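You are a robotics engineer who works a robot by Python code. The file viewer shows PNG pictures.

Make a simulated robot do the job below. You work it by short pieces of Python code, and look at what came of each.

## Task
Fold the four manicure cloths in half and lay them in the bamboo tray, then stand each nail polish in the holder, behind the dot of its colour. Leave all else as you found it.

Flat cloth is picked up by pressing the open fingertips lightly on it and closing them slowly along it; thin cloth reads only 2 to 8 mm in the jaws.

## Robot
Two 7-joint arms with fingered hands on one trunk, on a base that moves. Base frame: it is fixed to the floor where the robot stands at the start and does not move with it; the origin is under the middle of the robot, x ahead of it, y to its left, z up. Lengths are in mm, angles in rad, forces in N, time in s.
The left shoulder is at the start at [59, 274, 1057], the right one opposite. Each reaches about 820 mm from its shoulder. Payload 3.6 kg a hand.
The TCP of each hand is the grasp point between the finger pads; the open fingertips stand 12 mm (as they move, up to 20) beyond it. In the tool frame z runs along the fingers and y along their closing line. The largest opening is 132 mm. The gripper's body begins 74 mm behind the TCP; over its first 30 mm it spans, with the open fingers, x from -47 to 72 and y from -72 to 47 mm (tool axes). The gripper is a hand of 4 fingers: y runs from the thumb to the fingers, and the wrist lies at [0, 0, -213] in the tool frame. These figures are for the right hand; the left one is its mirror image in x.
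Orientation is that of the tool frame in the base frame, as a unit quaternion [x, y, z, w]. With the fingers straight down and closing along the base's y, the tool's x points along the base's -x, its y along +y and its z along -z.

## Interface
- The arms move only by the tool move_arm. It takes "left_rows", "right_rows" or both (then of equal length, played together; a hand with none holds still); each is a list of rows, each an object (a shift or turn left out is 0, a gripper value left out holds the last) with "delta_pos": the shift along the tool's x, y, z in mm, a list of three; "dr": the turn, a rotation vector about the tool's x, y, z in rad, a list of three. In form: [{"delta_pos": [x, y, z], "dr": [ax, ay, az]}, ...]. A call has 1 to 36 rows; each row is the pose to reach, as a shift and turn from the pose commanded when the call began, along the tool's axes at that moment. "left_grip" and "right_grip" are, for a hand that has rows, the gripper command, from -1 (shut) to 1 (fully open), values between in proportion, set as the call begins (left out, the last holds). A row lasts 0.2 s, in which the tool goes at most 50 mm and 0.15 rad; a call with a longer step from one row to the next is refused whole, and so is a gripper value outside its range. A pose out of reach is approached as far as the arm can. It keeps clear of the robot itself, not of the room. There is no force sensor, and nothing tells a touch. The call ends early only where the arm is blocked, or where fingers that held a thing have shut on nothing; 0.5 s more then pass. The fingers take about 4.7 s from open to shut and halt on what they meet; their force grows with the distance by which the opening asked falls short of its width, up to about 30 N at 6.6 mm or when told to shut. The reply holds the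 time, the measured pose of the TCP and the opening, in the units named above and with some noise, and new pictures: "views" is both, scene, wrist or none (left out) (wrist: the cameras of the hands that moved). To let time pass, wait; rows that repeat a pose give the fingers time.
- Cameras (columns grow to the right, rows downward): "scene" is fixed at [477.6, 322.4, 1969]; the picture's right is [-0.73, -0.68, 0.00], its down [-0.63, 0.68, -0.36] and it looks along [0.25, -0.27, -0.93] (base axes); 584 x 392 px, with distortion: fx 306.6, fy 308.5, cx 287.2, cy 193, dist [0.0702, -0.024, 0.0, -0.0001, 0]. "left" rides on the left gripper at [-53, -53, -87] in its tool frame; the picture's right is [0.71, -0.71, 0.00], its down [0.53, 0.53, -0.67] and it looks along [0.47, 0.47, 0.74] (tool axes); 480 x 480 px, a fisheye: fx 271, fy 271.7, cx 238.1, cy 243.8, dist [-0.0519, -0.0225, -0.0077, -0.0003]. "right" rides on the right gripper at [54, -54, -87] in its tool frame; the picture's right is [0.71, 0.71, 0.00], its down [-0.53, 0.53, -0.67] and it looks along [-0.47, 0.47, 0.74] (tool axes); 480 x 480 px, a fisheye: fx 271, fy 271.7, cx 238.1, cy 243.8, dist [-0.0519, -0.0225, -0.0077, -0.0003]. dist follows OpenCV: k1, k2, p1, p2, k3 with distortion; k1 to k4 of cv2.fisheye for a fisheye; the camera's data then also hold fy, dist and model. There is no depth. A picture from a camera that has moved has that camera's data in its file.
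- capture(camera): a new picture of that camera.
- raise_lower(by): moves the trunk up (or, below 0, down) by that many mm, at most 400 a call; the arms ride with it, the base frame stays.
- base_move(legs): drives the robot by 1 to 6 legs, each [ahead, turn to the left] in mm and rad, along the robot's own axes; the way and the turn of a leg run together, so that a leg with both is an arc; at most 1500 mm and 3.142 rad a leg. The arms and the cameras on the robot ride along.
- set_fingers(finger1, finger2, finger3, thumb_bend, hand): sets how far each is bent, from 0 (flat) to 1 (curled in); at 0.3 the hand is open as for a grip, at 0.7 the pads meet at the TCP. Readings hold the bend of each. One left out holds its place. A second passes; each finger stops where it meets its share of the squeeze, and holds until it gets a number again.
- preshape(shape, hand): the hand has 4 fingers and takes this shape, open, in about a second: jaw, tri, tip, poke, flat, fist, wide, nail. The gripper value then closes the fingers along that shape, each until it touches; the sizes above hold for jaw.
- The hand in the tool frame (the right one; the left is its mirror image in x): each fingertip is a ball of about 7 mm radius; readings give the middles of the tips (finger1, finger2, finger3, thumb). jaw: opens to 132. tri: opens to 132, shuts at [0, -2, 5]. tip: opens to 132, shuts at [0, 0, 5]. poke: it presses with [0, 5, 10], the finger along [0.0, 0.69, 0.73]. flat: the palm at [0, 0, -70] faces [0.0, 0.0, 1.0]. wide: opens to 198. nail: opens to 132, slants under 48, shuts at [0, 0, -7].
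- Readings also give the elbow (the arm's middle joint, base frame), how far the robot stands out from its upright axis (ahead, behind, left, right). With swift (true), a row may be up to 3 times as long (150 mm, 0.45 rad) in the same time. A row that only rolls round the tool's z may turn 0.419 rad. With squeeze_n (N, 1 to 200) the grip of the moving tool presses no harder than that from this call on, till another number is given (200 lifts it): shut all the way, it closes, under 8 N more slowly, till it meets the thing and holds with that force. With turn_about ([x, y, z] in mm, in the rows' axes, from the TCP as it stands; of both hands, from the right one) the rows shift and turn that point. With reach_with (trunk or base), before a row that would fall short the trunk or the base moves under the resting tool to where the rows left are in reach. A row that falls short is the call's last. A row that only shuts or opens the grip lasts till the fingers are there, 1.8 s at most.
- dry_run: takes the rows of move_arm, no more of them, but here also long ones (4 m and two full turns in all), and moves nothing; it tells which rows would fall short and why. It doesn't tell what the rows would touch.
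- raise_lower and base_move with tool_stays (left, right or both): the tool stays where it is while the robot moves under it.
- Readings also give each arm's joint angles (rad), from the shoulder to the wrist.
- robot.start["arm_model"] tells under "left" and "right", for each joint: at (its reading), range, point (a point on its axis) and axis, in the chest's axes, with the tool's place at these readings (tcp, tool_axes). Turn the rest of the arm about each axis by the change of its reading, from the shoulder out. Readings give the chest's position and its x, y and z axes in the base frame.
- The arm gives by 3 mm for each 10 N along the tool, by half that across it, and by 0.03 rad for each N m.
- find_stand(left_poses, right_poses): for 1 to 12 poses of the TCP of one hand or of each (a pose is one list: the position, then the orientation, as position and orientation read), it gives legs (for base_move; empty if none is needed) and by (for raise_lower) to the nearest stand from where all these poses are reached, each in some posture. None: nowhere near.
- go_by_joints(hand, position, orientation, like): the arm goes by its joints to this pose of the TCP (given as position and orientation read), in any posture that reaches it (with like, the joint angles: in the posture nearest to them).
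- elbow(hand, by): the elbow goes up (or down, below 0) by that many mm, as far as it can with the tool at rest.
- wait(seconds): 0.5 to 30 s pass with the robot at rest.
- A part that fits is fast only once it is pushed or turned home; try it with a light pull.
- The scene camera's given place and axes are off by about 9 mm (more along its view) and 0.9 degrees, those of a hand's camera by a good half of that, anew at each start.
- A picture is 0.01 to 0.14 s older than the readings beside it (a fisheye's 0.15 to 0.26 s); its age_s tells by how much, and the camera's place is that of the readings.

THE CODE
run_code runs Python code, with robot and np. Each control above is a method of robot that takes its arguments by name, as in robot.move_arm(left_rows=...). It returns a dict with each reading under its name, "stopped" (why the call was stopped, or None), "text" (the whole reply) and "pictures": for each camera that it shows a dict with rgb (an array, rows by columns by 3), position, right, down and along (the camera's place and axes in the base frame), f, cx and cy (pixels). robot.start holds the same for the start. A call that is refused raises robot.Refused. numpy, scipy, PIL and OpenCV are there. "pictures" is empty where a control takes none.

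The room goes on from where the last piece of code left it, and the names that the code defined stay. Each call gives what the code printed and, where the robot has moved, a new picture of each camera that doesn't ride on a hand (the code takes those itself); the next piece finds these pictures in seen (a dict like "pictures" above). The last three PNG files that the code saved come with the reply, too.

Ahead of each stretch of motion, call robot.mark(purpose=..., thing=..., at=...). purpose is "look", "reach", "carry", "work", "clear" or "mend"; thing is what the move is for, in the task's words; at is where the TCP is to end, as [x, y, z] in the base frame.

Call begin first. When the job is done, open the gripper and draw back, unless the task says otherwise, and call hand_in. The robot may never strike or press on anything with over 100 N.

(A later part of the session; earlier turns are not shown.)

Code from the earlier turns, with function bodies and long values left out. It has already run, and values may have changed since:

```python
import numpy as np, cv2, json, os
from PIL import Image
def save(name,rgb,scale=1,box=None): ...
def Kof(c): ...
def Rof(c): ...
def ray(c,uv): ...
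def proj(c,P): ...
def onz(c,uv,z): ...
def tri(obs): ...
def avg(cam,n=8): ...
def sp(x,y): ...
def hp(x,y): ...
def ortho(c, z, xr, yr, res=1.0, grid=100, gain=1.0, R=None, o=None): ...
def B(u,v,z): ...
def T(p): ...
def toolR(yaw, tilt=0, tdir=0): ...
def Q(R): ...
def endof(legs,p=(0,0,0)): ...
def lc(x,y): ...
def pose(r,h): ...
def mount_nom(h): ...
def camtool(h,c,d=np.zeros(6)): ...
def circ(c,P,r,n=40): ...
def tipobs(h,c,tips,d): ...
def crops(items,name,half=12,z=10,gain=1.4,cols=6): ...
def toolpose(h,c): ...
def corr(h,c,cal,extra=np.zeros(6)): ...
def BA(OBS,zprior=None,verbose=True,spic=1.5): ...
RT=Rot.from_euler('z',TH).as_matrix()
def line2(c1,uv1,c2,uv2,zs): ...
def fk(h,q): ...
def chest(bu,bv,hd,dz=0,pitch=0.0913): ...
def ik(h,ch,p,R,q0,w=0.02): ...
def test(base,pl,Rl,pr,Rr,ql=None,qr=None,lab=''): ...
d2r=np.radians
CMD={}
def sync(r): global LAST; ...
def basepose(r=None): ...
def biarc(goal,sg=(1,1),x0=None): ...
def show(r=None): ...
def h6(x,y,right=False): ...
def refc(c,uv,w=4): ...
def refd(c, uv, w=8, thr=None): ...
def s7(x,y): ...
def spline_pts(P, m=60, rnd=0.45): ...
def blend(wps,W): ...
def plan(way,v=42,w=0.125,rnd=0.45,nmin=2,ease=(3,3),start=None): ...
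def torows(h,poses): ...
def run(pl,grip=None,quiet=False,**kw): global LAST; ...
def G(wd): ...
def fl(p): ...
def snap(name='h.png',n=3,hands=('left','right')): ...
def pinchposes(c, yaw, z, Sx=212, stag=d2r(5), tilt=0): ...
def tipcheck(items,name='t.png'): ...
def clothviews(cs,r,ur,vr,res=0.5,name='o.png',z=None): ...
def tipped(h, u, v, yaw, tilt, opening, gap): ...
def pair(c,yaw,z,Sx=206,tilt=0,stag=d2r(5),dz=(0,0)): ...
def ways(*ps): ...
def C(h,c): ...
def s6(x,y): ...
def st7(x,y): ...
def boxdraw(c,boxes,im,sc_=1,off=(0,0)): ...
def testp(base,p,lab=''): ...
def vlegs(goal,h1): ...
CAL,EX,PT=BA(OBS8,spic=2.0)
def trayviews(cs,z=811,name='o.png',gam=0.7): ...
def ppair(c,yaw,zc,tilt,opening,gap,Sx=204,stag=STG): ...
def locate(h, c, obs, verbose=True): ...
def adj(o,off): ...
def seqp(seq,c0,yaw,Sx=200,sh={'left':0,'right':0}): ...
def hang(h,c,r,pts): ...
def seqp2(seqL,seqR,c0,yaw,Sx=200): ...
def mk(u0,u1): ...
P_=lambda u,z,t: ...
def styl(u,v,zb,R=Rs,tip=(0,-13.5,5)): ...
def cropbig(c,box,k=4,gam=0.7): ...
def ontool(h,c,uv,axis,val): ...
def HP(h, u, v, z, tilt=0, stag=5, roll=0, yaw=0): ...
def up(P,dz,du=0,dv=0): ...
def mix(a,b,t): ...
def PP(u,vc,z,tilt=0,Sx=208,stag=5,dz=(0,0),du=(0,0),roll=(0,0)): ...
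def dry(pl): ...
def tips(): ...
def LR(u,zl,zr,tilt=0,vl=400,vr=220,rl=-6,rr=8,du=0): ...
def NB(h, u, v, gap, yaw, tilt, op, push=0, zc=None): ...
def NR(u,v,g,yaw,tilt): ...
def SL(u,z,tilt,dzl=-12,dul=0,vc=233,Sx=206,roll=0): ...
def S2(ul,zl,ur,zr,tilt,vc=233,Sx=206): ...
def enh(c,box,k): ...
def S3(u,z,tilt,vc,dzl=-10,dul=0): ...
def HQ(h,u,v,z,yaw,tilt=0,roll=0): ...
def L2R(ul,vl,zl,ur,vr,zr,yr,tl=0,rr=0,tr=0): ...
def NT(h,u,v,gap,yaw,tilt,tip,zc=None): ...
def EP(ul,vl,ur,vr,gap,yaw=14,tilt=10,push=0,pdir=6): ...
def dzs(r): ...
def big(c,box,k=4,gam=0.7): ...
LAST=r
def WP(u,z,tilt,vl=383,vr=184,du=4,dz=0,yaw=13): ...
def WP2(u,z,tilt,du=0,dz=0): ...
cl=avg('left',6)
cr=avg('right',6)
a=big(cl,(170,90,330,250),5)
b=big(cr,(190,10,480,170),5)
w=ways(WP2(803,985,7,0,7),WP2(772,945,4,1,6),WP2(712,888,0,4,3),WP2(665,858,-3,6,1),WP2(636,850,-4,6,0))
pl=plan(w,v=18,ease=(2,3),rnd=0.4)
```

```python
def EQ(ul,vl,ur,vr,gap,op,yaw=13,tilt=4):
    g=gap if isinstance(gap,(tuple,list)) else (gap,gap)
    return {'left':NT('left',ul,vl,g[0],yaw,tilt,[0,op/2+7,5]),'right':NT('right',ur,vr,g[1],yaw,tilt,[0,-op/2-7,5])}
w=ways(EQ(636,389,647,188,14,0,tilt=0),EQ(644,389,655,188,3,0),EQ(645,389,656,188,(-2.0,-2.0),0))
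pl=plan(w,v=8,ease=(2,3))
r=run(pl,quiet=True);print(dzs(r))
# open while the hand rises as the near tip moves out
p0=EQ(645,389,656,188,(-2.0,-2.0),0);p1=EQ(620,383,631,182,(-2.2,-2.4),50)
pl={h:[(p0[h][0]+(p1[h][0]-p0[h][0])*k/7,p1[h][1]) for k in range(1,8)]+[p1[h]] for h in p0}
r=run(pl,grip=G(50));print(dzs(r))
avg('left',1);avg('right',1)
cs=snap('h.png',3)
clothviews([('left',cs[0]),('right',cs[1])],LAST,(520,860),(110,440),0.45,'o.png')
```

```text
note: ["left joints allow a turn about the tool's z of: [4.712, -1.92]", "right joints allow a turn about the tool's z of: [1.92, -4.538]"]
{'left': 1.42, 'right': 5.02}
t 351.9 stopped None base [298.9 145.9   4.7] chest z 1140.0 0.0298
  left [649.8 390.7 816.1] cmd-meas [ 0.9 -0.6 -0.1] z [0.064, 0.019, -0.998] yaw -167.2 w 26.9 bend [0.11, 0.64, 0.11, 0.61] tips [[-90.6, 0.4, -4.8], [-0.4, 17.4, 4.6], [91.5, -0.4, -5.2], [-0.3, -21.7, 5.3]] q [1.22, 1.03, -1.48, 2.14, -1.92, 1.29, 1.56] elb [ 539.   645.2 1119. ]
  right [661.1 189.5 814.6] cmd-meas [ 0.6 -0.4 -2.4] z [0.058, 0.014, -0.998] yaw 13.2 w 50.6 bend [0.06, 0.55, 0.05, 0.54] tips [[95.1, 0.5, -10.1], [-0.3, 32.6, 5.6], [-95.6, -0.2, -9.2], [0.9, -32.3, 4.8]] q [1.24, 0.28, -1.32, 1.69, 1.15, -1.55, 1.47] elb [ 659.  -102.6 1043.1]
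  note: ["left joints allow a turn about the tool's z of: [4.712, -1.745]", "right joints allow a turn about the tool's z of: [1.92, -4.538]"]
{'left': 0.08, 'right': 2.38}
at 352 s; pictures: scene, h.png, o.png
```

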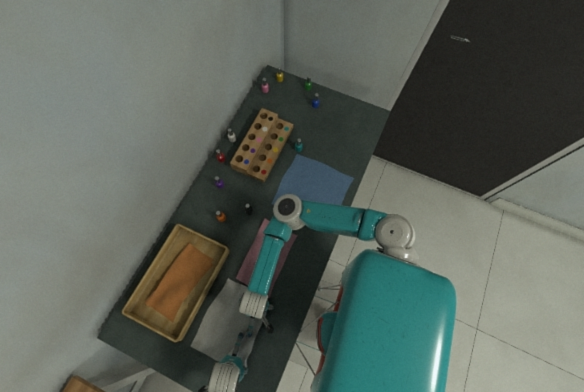

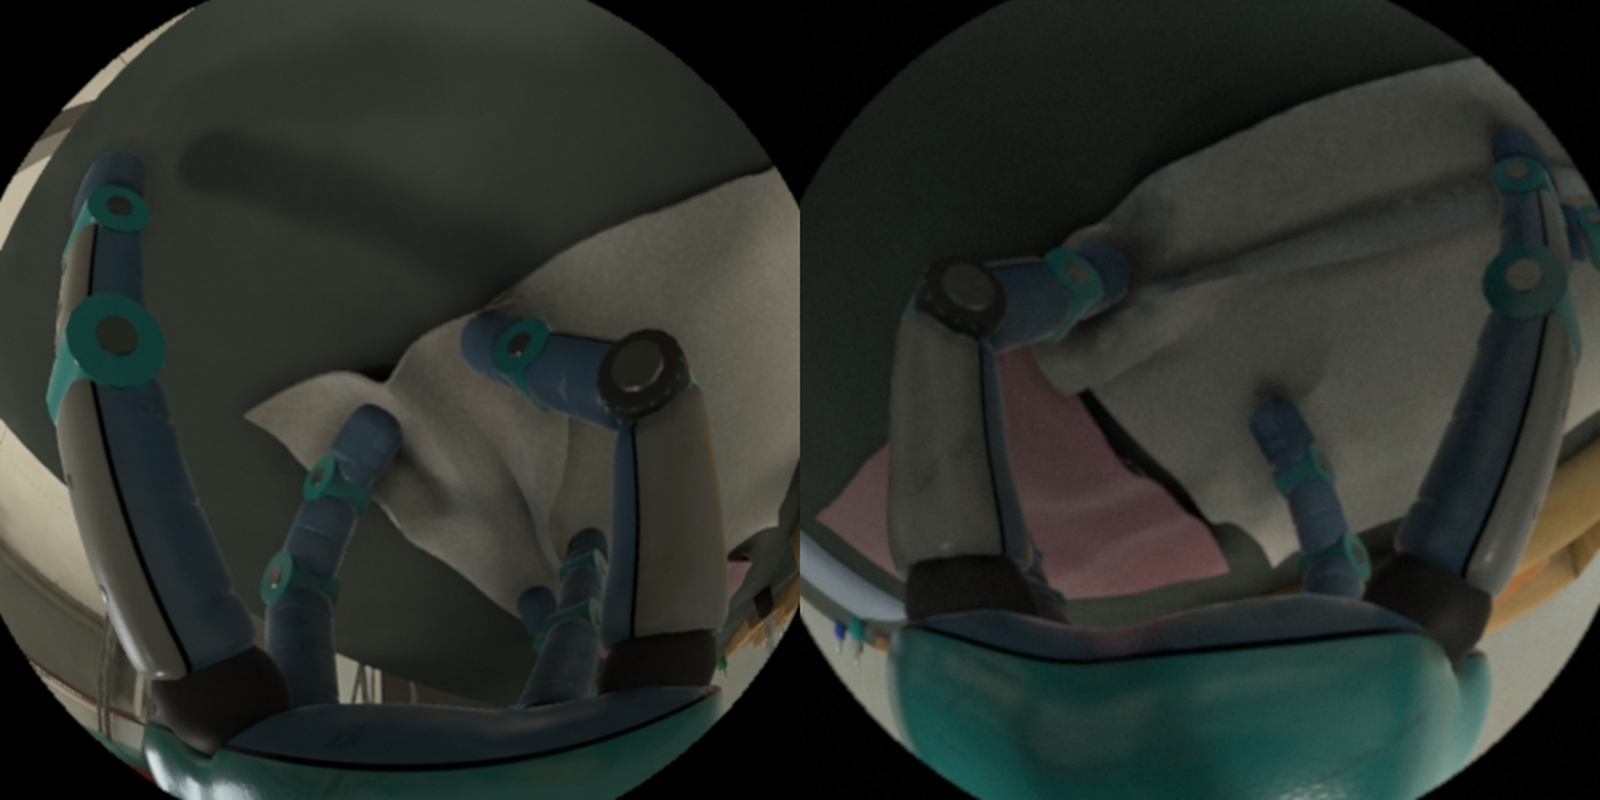

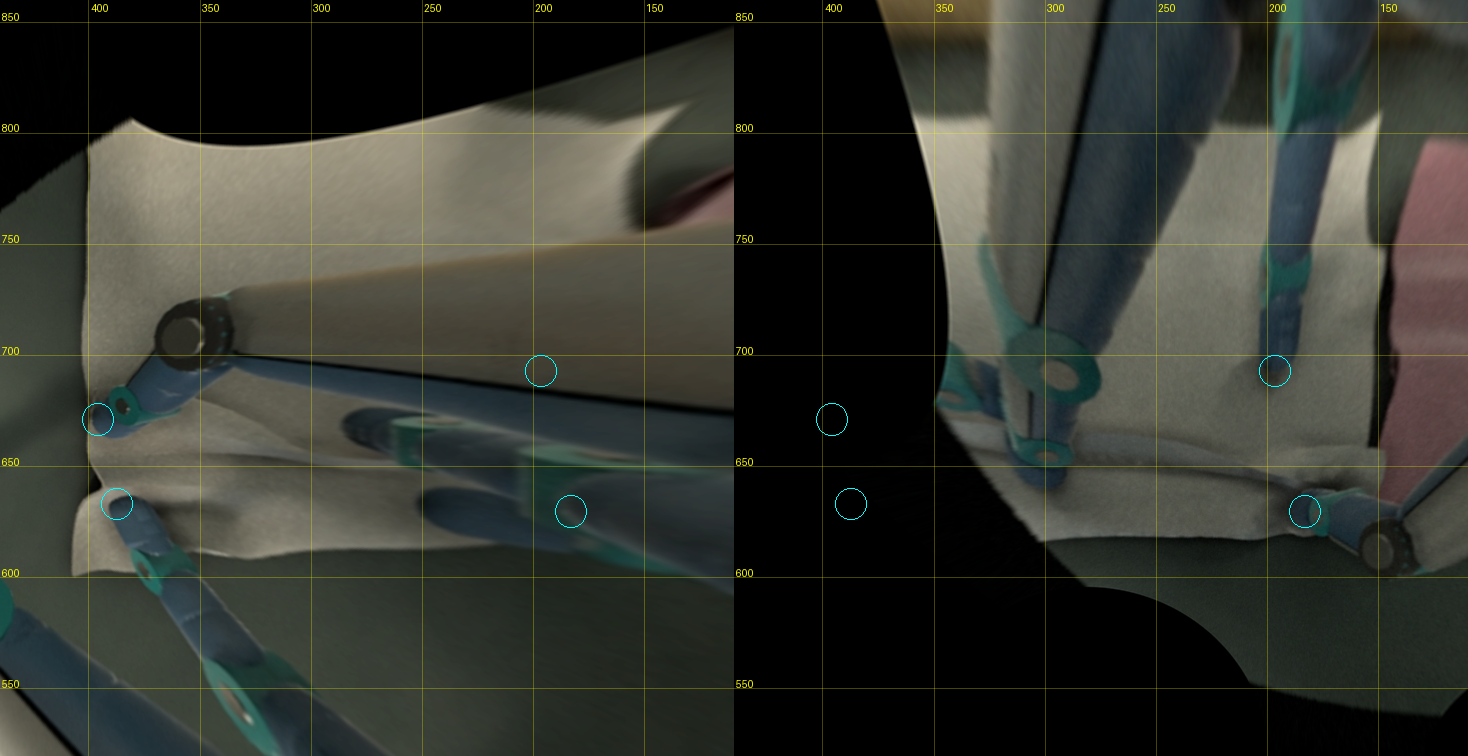

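```python
def ER(ul,vl,ur,vr,gap,yaw=13,tilt=8,tl=(0,18,4.8),tr=(0.5,-32.3,5)):
    return {'left':NT('left',ul,vl,gap[0],yaw,tilt,tl),'right':NT('right',ur,vr,gap[1],yaw,tilt,tr)}
w=ways(ER(630,387,627,183,(-2.8,-2.6),tilt=7),ER(605,387,595,183,(-2.9,-3.1)),ER(578,387,560,183,(-2.9,-3.2)))
pl=plan(w,v=8,w=0.05,ease=(2,2))
if dry(pl):
    r=run(pl,grip={'left':G(27),'right':None});print(dzs(r))
    avg('left',1);avg('right',1)
    cs=snap('h.png',3)
    clothviews([('left',cs[0]),('right',cs[1])],LAST,(500,840),(110,440),0.45,'o.png')
```

```text
dry 11 ok
t 354.6 stopped None base [298.9 145.9   4.7] chest z 1141.1 0.0298
  left [595.  391.2 816.7] cmd-meas [-0.2 -0.4 -1.3] z [0.131, 0.029, -0.991] yaw -167.1 w 25.9 bend [0.05, 0.63, 0.11, 0.61] tips [[-96.2, -0.5, -8.8], [0.7, 19.4, 5.1], [89.4, 0.2, -4.4], [0.1, -19.7, 5.5]] q [1.16, 1.08, -1.52, 2.38, -2.12, 1.34, 1.77] elb [ 523.2  658.5 1114. ]
  right [590.2 189.2 817. ] cmd-meas [ 0.4  0.4 -3.4] z [0.127, 0.034, -0.991] yaw 13.1 w 48.6 bend [0.06, 0.55, 0.05, 0.55] tips [[95.1, 0.5, -10.1], [-0.3, 32.6, 5.6], [-95.6, -0.2, -9.2], [0.5, -30.8, 4.9]] q [1.22, 0.24, -1.39, 1.93, 1.03, -1.62, 1.75] elb [ 653.3  -93.8 1032. ]
  note: ["left joints allow a turn about the tool's z of: [5.411, -1.745]", "right joints allow a turn about the tool's z of: [1.571, -4.887]"]
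{'left': 1.34, 'right': 3.35}
at 355 s; pictures: scene, h.png, o.png
```

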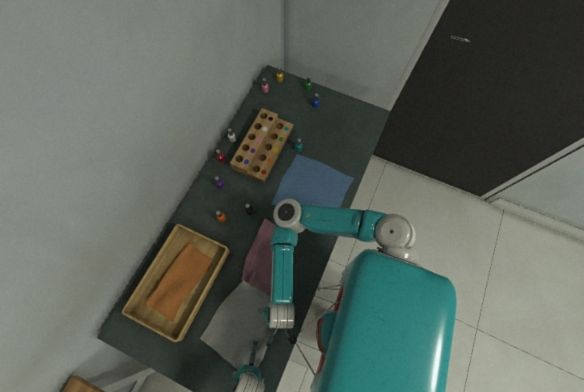

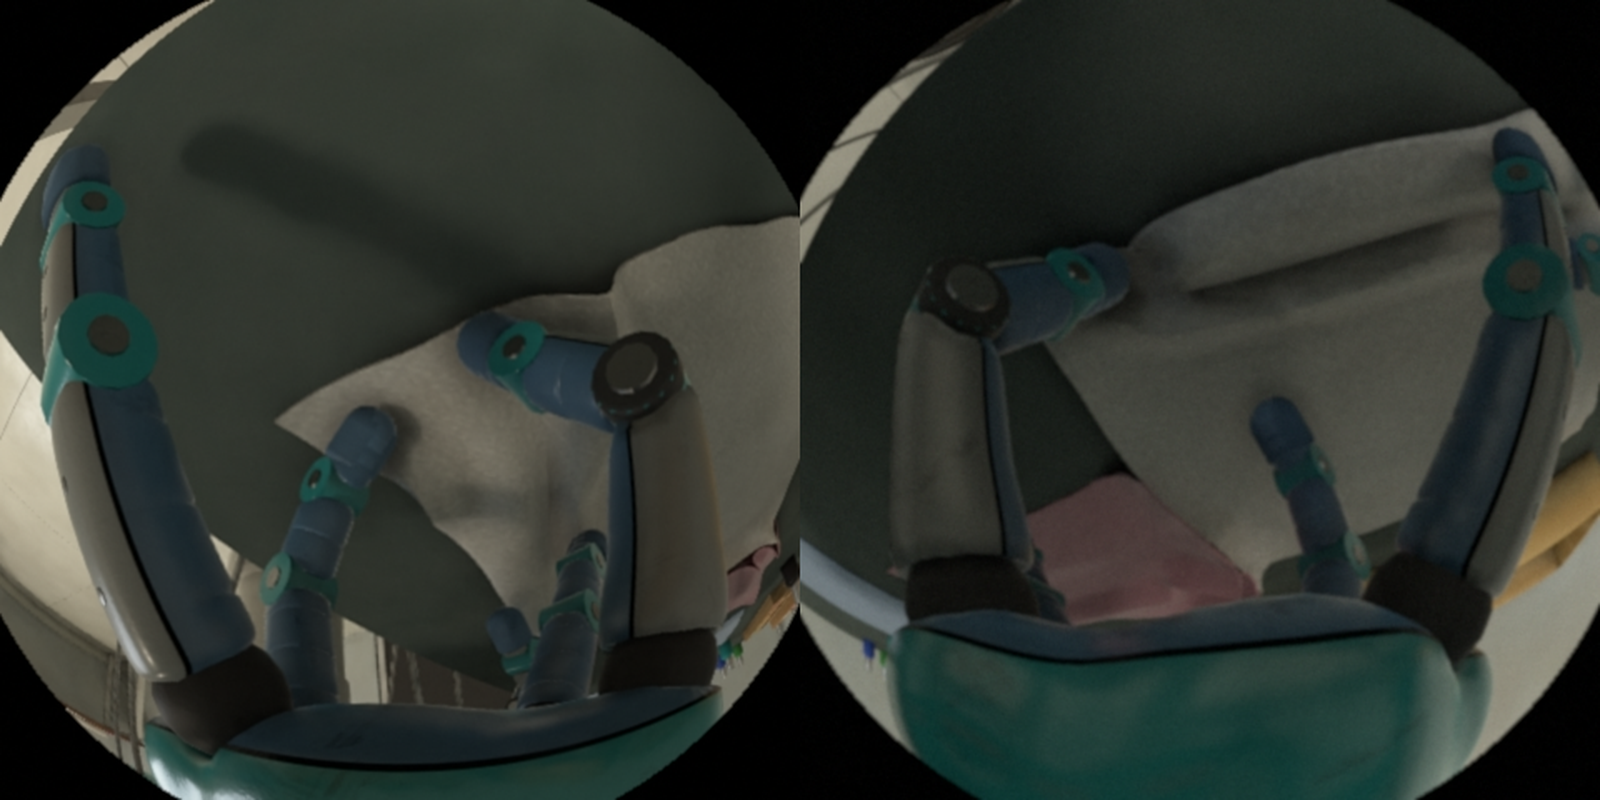

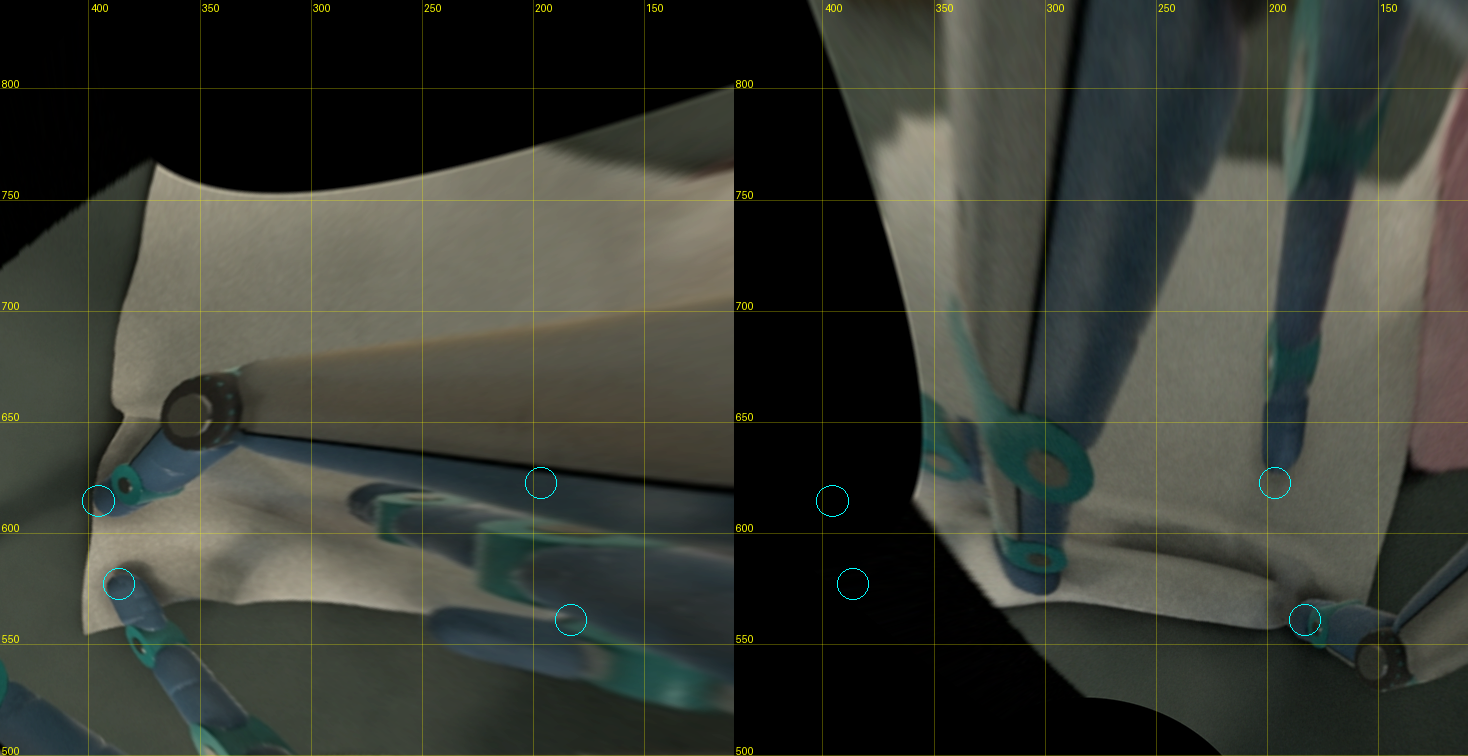

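```python
cl=avg('left',6);cr=avg('right',6)
Image.fromarray(big(cl,(150,100,480,380),4)).save('c.png');Image.fromarray(big(cr,(110,40,480,380),3)).save('c2.png')
sc=avg('scene',8)
Image.fromarray(big(sc,(170,230,310,392),6)).save('s.png')
```

```text
at 355 s; pictures: c.png, c2.png, s.png
```

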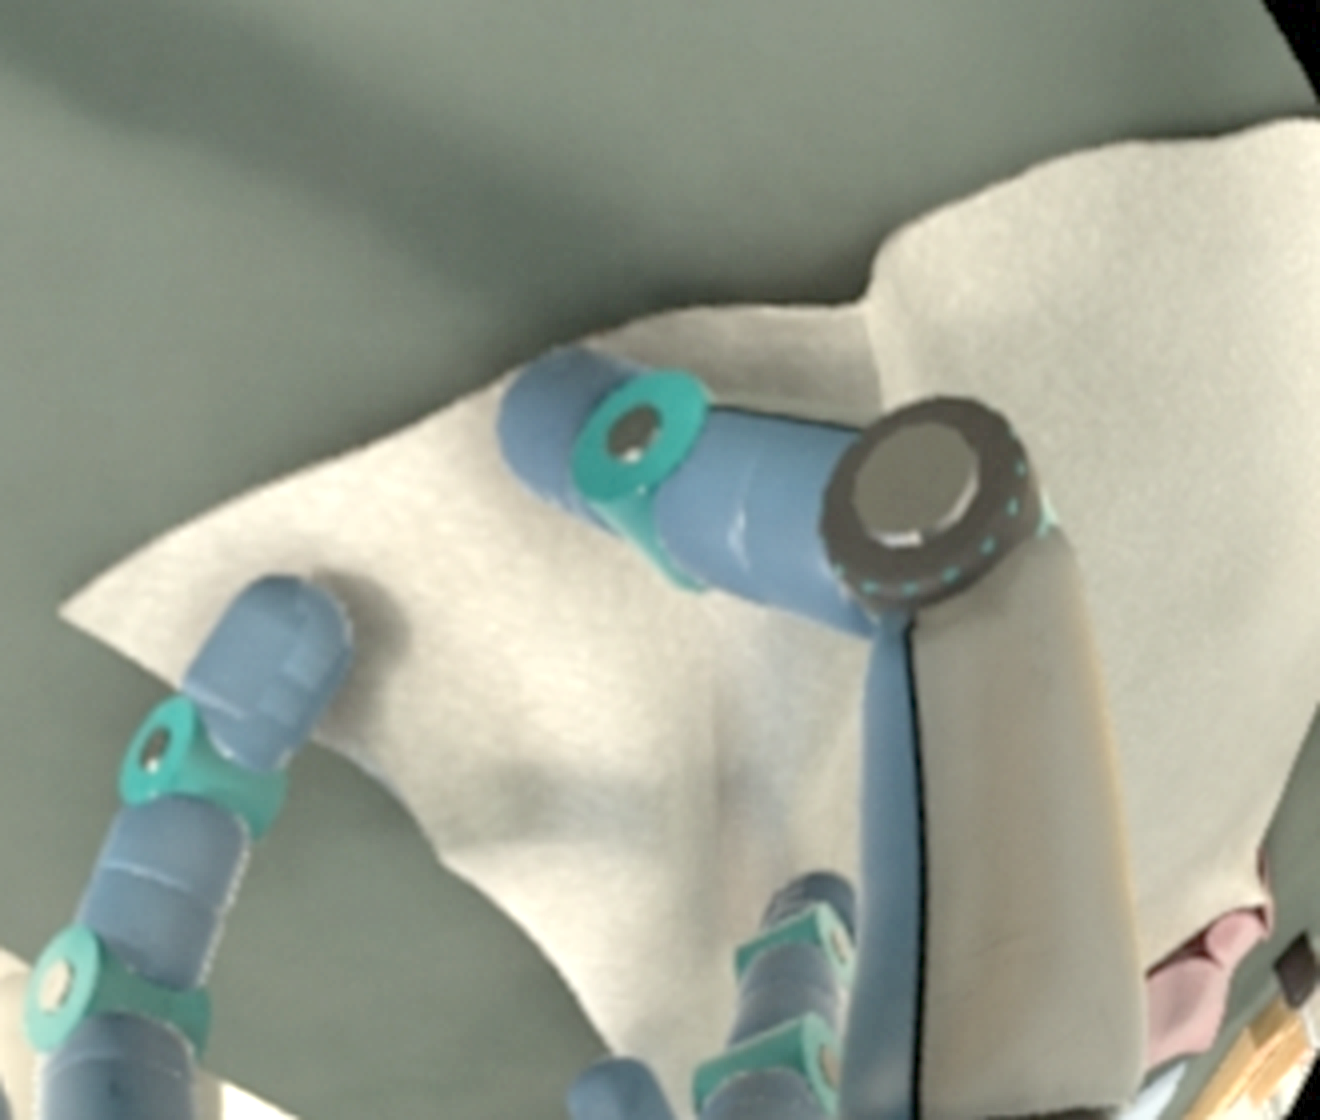

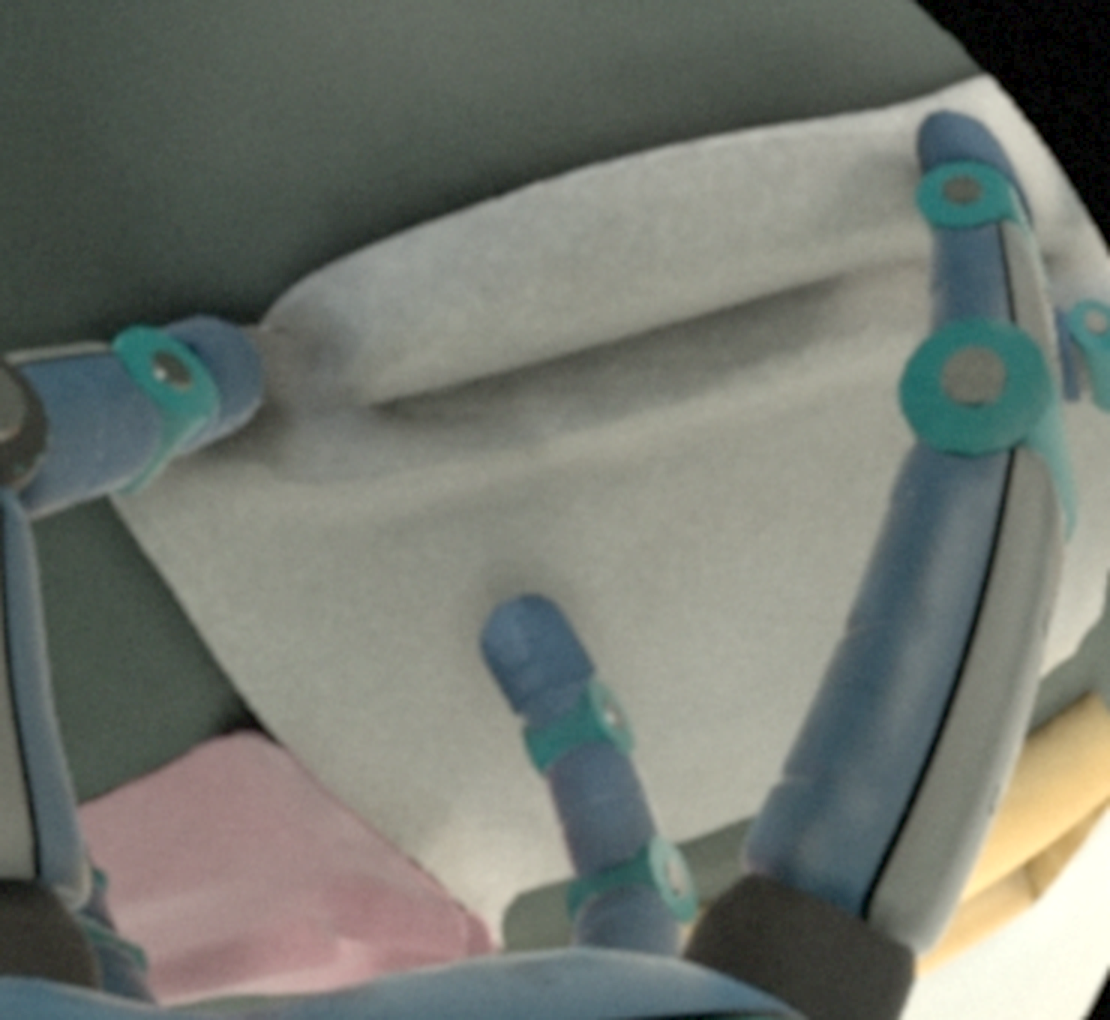

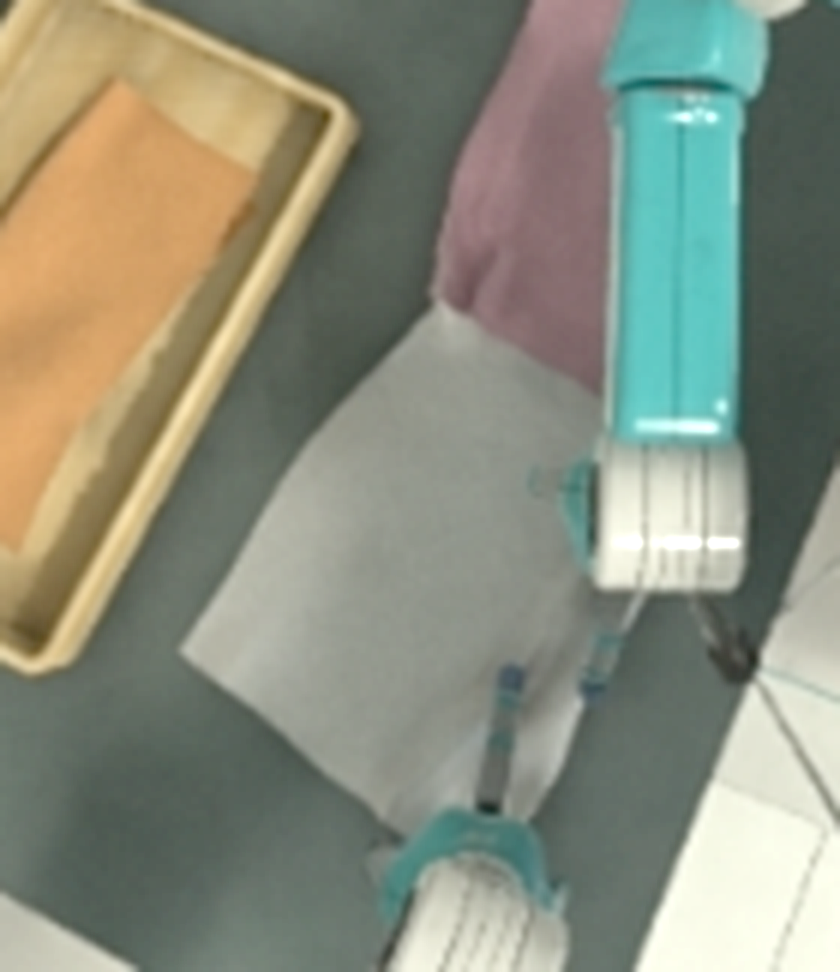

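```python
tl=(0,19.4,5)
wl=[NT('left',563,388,-2.8,13,6,tl),NT('left',548,389,-2.8,13,3.5,tl)]
pR,RR=CMD['right']
wr=[(pR+B(3,0,22),RR),HQ('right',622,170,852,6,3)]
pl=plan({'left':wl,'right':wr},v=8,w=0.05,ease=(2,2))
if dry(pl):
    r=run(pl);print(dzs(r))
    avg('left',1);avg('right',1)
    cs=snap('h.png',3)
    clothviews([('left',cs[0]),('right',cs[1])],LAST,(500,840),(90,420),0.45,'o.png')
    sc=avg('scene',8)
    Image.fromarray(big(sc,(170,230,310,392),6)).save('s.png')
```

```text
dry 9 ok
t 356.9 stopped None base [298.9 145.9   4.7] chest z 1141.1 0.0296
  left [566.4 393.8 815.5] cmd-meas [ 0.2 -0.6 -1.1] z [0.061, 0.013, -0.998] yaw -167.0 w 29.1 bend [0.05, 0.61, 0.11, 0.61] tips [[-96.2, -0.5, -8.8], [0.2, 22.4, 5.2], [89.4, 0.2, -4.4], [0.1, -19.7, 5.5]] q [1.14, 1.11, -1.52, 2.43, -2.08, 1.33, 1.77] elb [ 513.9  665.7 1113.1]
  right [621.3 170.  853.6] cmd-meas [ 0.7 -0.  -1.6] z [0.047, -0.003, -0.999] yaw 6.1 w 49.6 bend [0.06, 0.55, 0.05, 0.55] tips [[95.1, 0.5, -10.1], [-0.3, 32.6, 5.6], [-95.6, -0.2, -9.2], [-0.5, -31.8, 4.8]] q [1.24, 0.32, -1.26, 1.9, 1.2, -1.68, 1.74] elb [ 661.6 -113.9 1050. ]
  note: ["left joints allow a turn about the tool's z of: [5.411, -1.571]", "right joints allow a turn about the tool's z of: [1.396, -4.712]"]
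{'left': 1.12, 'right': 1.6}
at 357 s; pictures: scene, h.png, o.png, s.png
```

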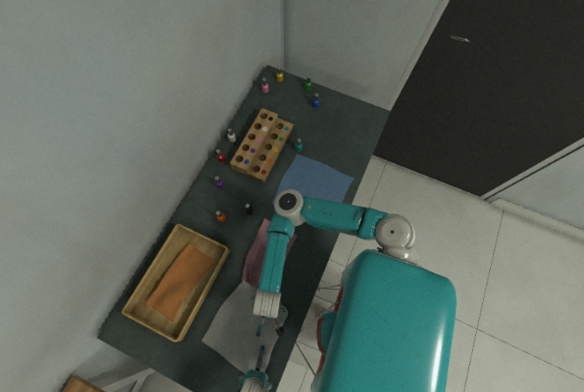

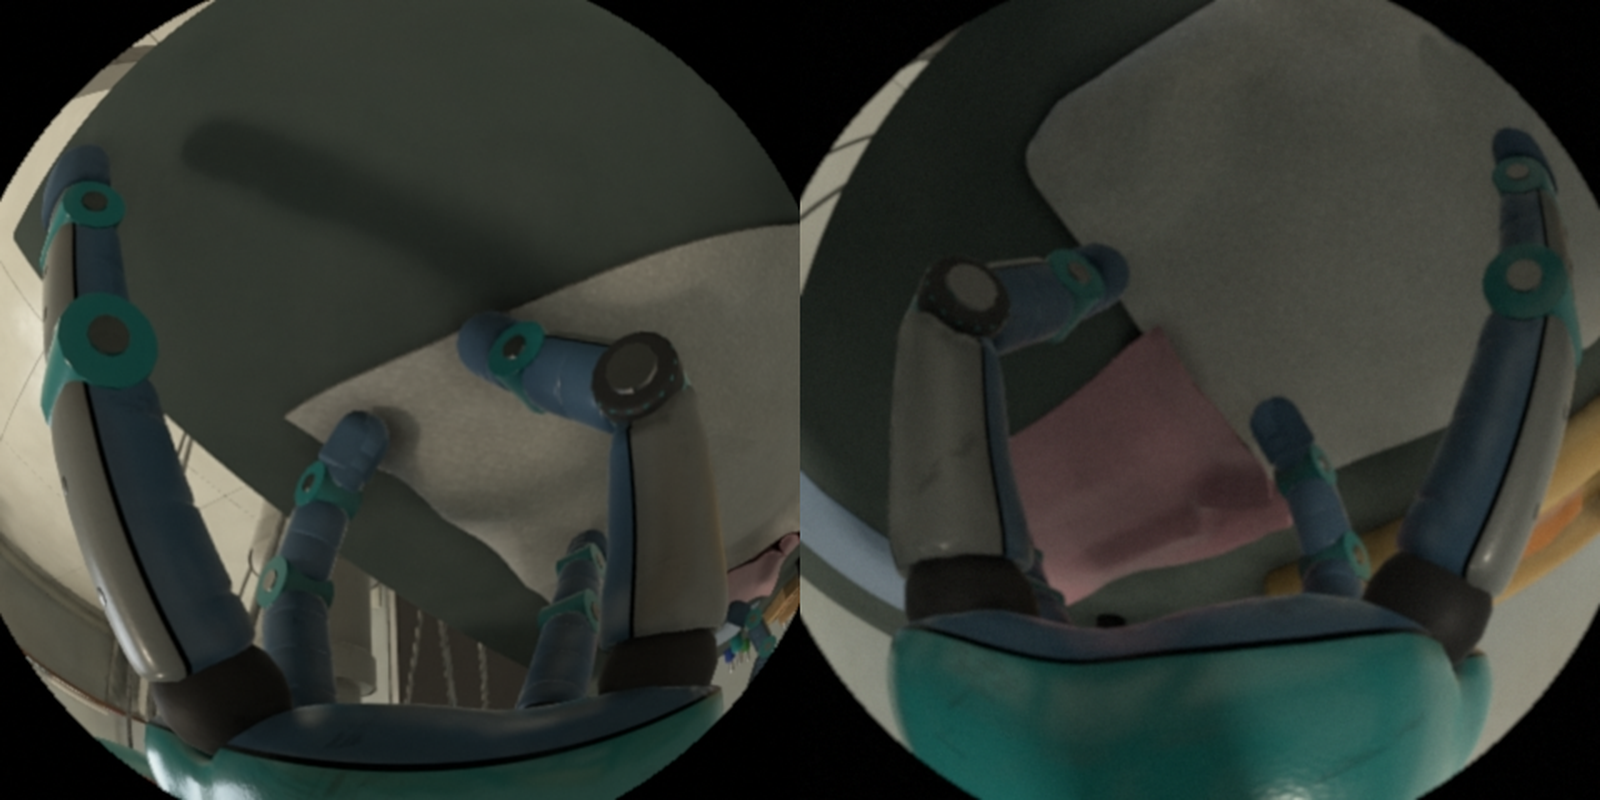

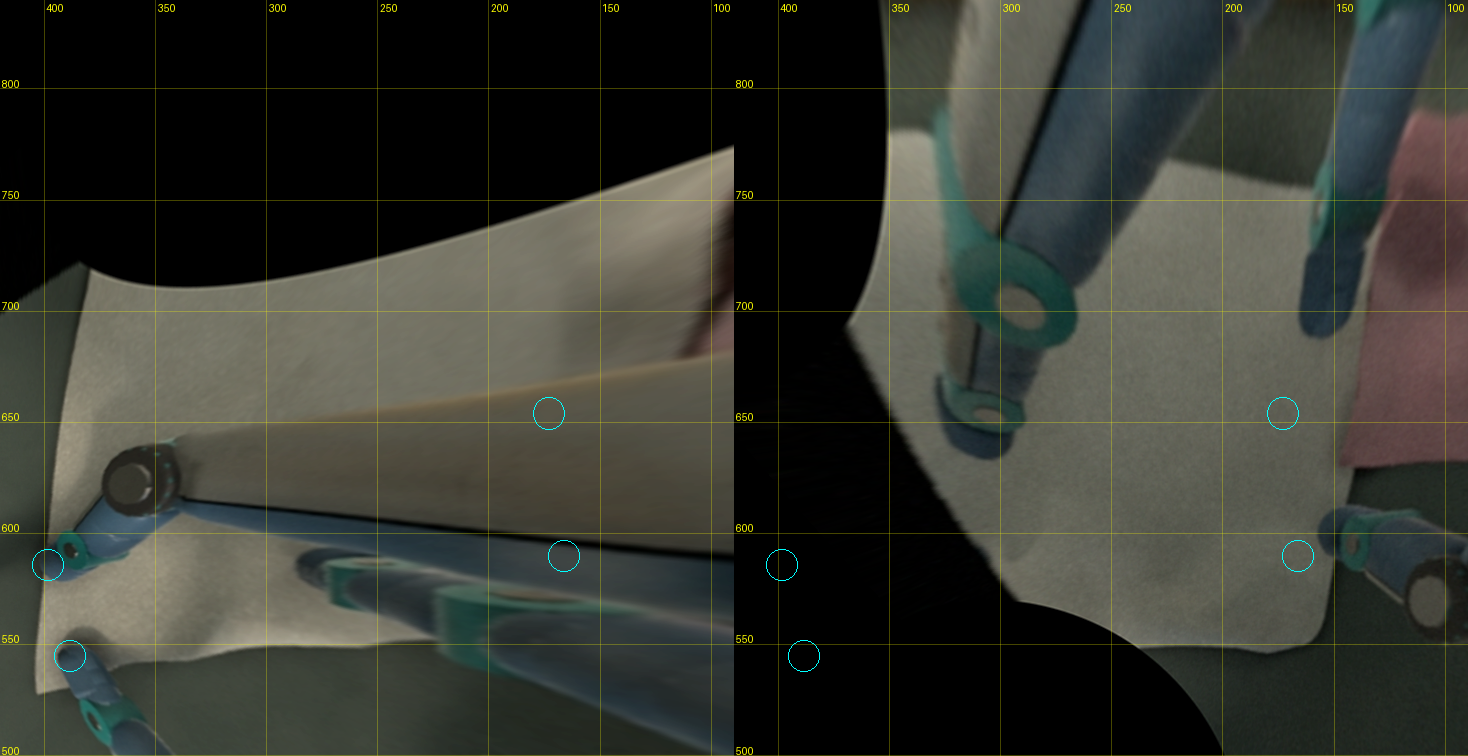

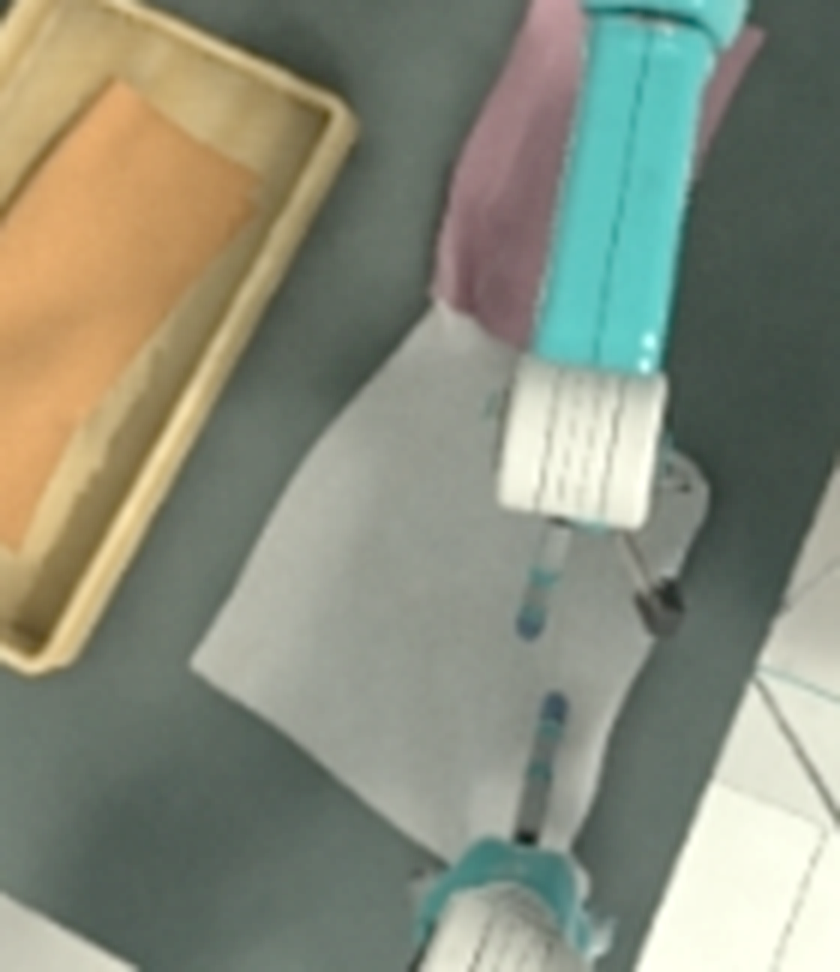

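```python
pL,RL=CMD['left']
wl=[(pL+B(3,-1,22),RL),HQ('left',650,366,856,4,4)]
pl=plan({'left':wl},v=16,w=0.06,ease=(2,2))
robot.mark(purpose='reach',thing='white manicure cloth',at=wl[-1][0].tolist())
if dry(pl):
    r=run(pl,grip=G(50));print(dzs(r))
    avg('left',1);avg('right',1)
    cs=snap('h.png',4)
    clothviews([('left',cs[0]),('right',cs[1])],LAST,(500,840),(90,420),0.45,'o.png')
    sc=avg('scene',8)
    ortho(C('scene',sc),CAL['z'],(500,840),(90,420),0.45,50,1.6,RT,np.zeros(3)).save('s.png');print(CAL['z'])
```

```text
dry 8 ok
t 359.0 stopped None base [298.9 145.9   4.7] chest z 1139.8 0.0301
  left [649.4 365.6 856.3] cmd-meas [ 0.6  0.4 -0.3] z [0.062, -0.002, -0.998] yaw -176.3 w 51.2 bend [0.05, 0.55, 0.11, 0.55] tips [[-96.2, -0.5, -8.8], [0.5, 31.3, 5.5], [89.4, 0.2, -4.4], [0.5, -32.7, 5.3]] q [1.31, 1.01, -1.45, 2.18, -1.82, 1.33, 1.45] elb [ 552.1  634.1 1140.9]
  right [621.1 170.1 853.5] cmd-meas [ 0.9 -0.1 -1.5] z [0.047, -0.003, -0.999] yaw 6.1 w 49.6 bend [0.06, 0.55, 0.05, 0.55] tips [[95.1, 0.5, -10.1], [-0.3, 32.6, 5.6], [-95.6, -0.2, -9.2], [-0.5, -31.8, 4.8]] q [1.24, 0.32, -1.26, 1.9, 1.2, -1.68, 1.74] elb [ 662.3 -114.3 1048.9]
  note: ["left joints allow a turn about the tool's z of: [4.538, -1.571]"]
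{'left': 0.3, 'right': 1.5}
802.2404517543191
at 359 s; pictures: scene, h.png, o.png, s.png
```

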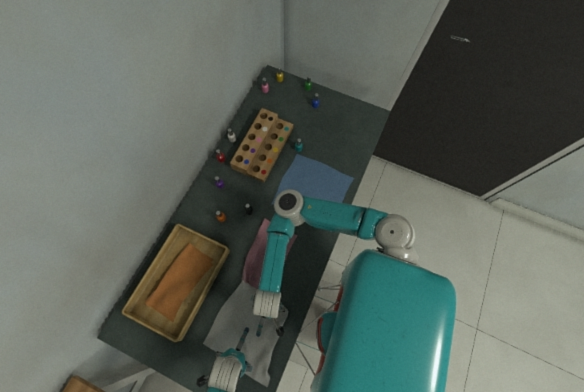

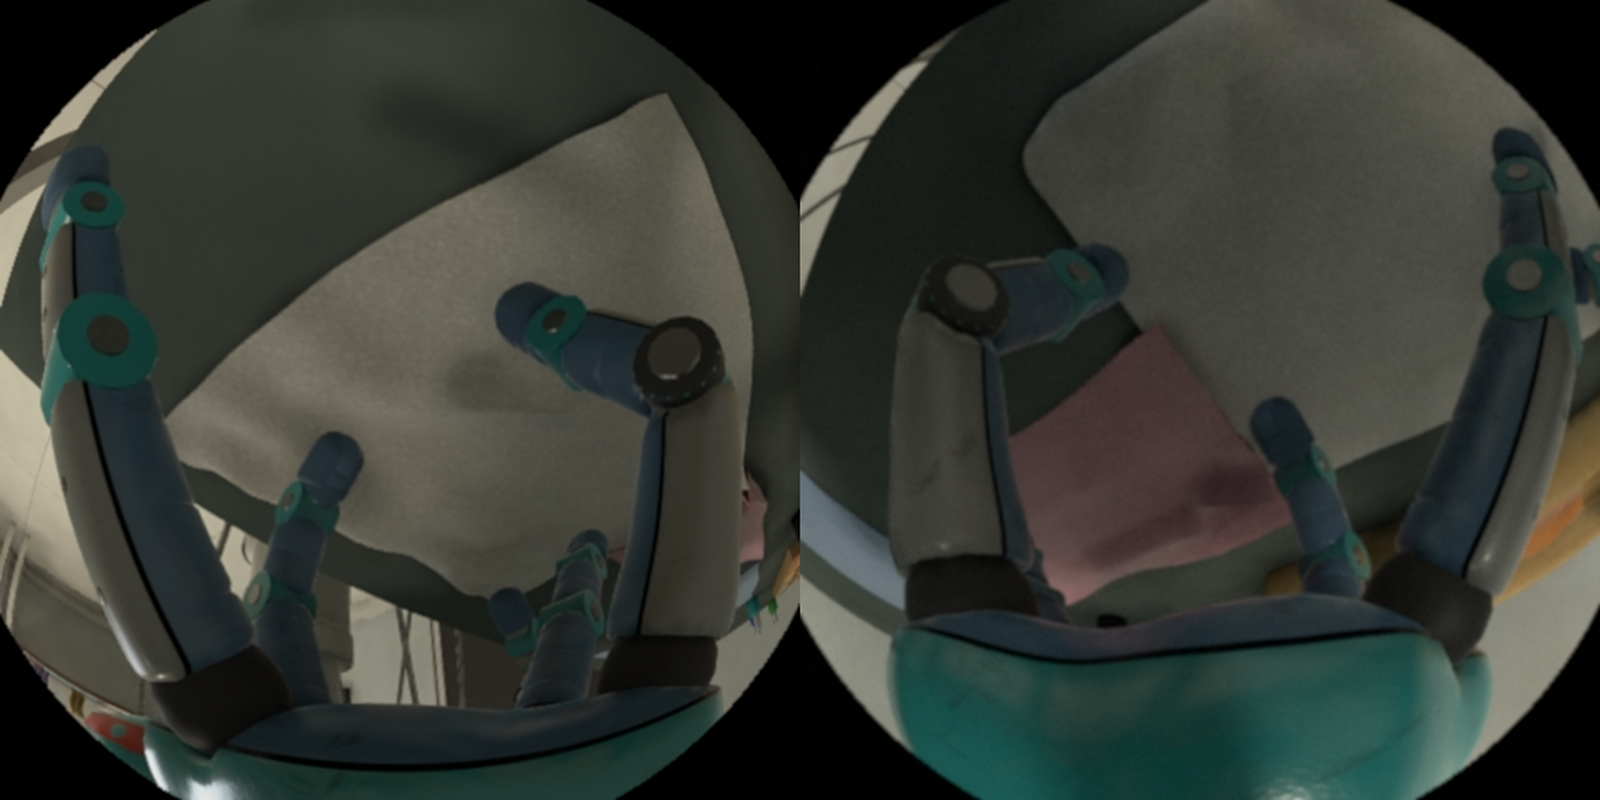

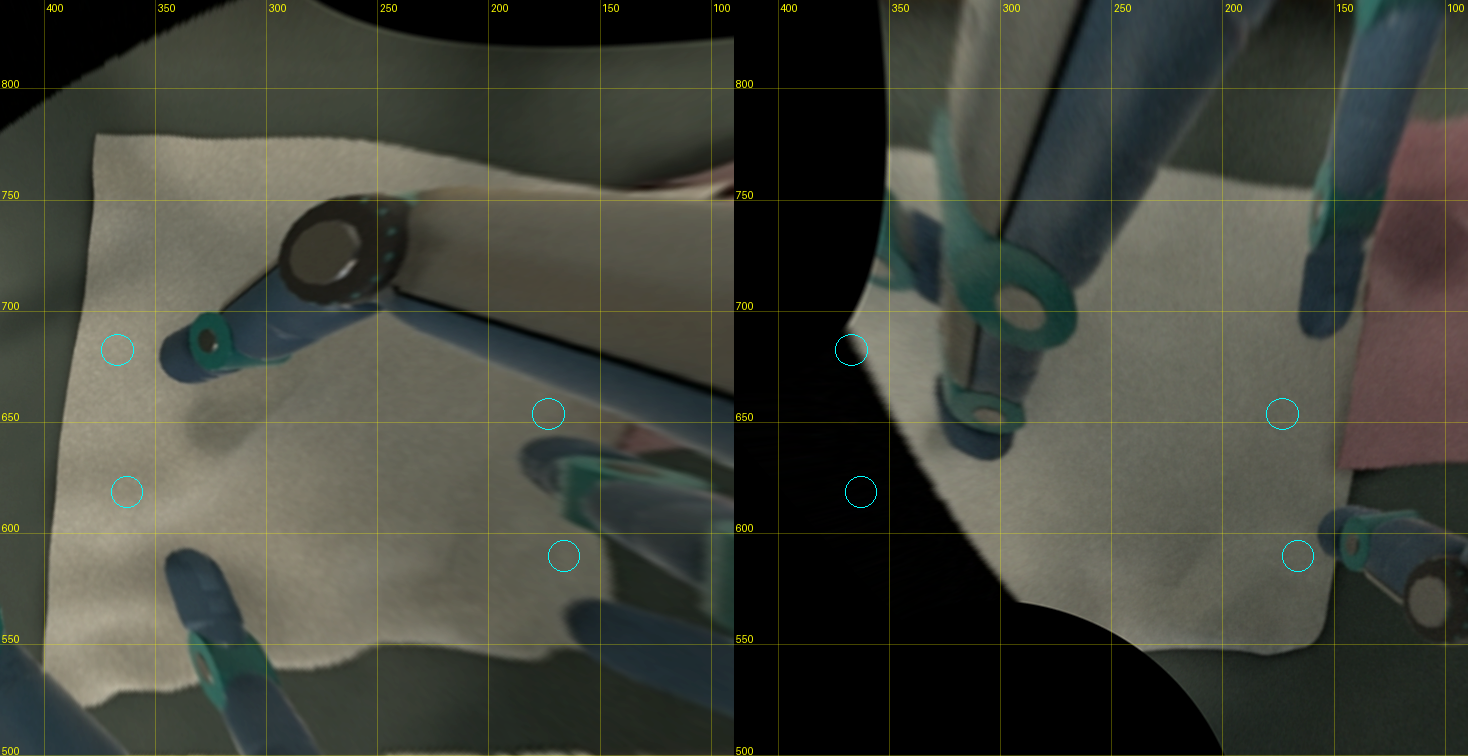

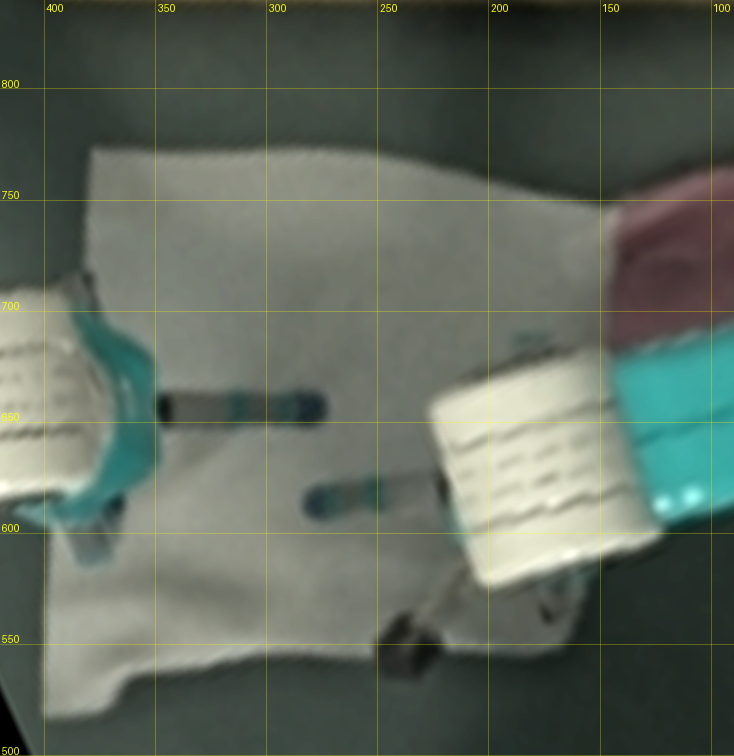

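```python
def MP(ul,vl,ur,vr,gap,push=0,pdir=-6,yaw=4,tilt=3,op=50):
    d=np.array([np.cos(d2r(pdir)),np.sin(d2r(pdir))])*push
    g=gap if isinstance(gap,(tuple,list)) else (gap,gap)
    return {'left':NT('left',ul+d[0],vl+d[1],g[0],yaw,tilt,[0,op/2+7,5.2]),'right':NT('right',ur+d[0],vr+d[1],g[1],yaw,tilt,[0,-op/2-7,5])}
M0=dict(ul=615,vl=371,ur=593,vr=169)
w=ways(MP(gap=8,**M0),MP(gap=(-2.9,-2.2),**M0))
pl=plan(w,v=9,ease=(2,4))
r=run(pl,quiet=True);print(dzs(r),r['left_fingertips'],r['right_fingertips'])
```

```text
note: ["left joints allow a turn about the tool's z of: [4.538, -1.92]", "right joints allow a turn about the tool's z of: [1.571, -4.887]"]
{'left': 1.03, 'right': 2.13} [[-96.2, -0.5, -8.8], [0.5, 31.3, 5.5], [89.4, 0.2, -4.4], [0.5, -32.7, 5.3]] [[95.1, 0.5, -10.1], [-0.3, 32.6, 5.6], [-95.6, -0.2, -9.2], [-0.5, -31.8, 4.8]]
at 361 s; pictures: scene
```

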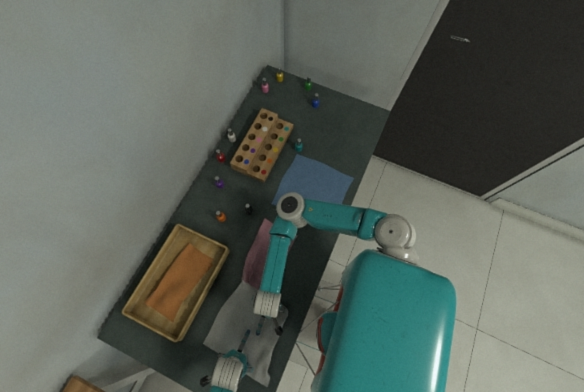

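```python
g=(-3.5,-2.9)
p0=MP(gap=g,**M0);p1=MP(gap=g,push=34,**M0)
pl=plan(ways(p1),v=6,ease=(2,2),start=p0)
pl={h:[p0[h]]+pl[h] for h in pl}
r=run(pl,quiet=True);print(dzs(r))
avg('left',1);avg('right',1)
cs=snap('h.png',4)
clothviews([('left',cs[0]),('right',cs[1])],LAST,(500,840),(90,420),0.45,'o.png')
sc=avg('scene',8)
ortho(C('scene',sc),CAL['z'],(500,840),(90,420),0.45,50,1.6,RT,np.zeros(3)).save('s.png')
```

```text
note: ["left joints allow a turn about the tool's z of: [4.363, -1.745]", "right joints allow a turn about the tool's z of: [1.571, -4.712]"]
{'left': 0.93, 'right': 1.73}
at 363 s; pictures: scene, h.png, o.png, s.png
```

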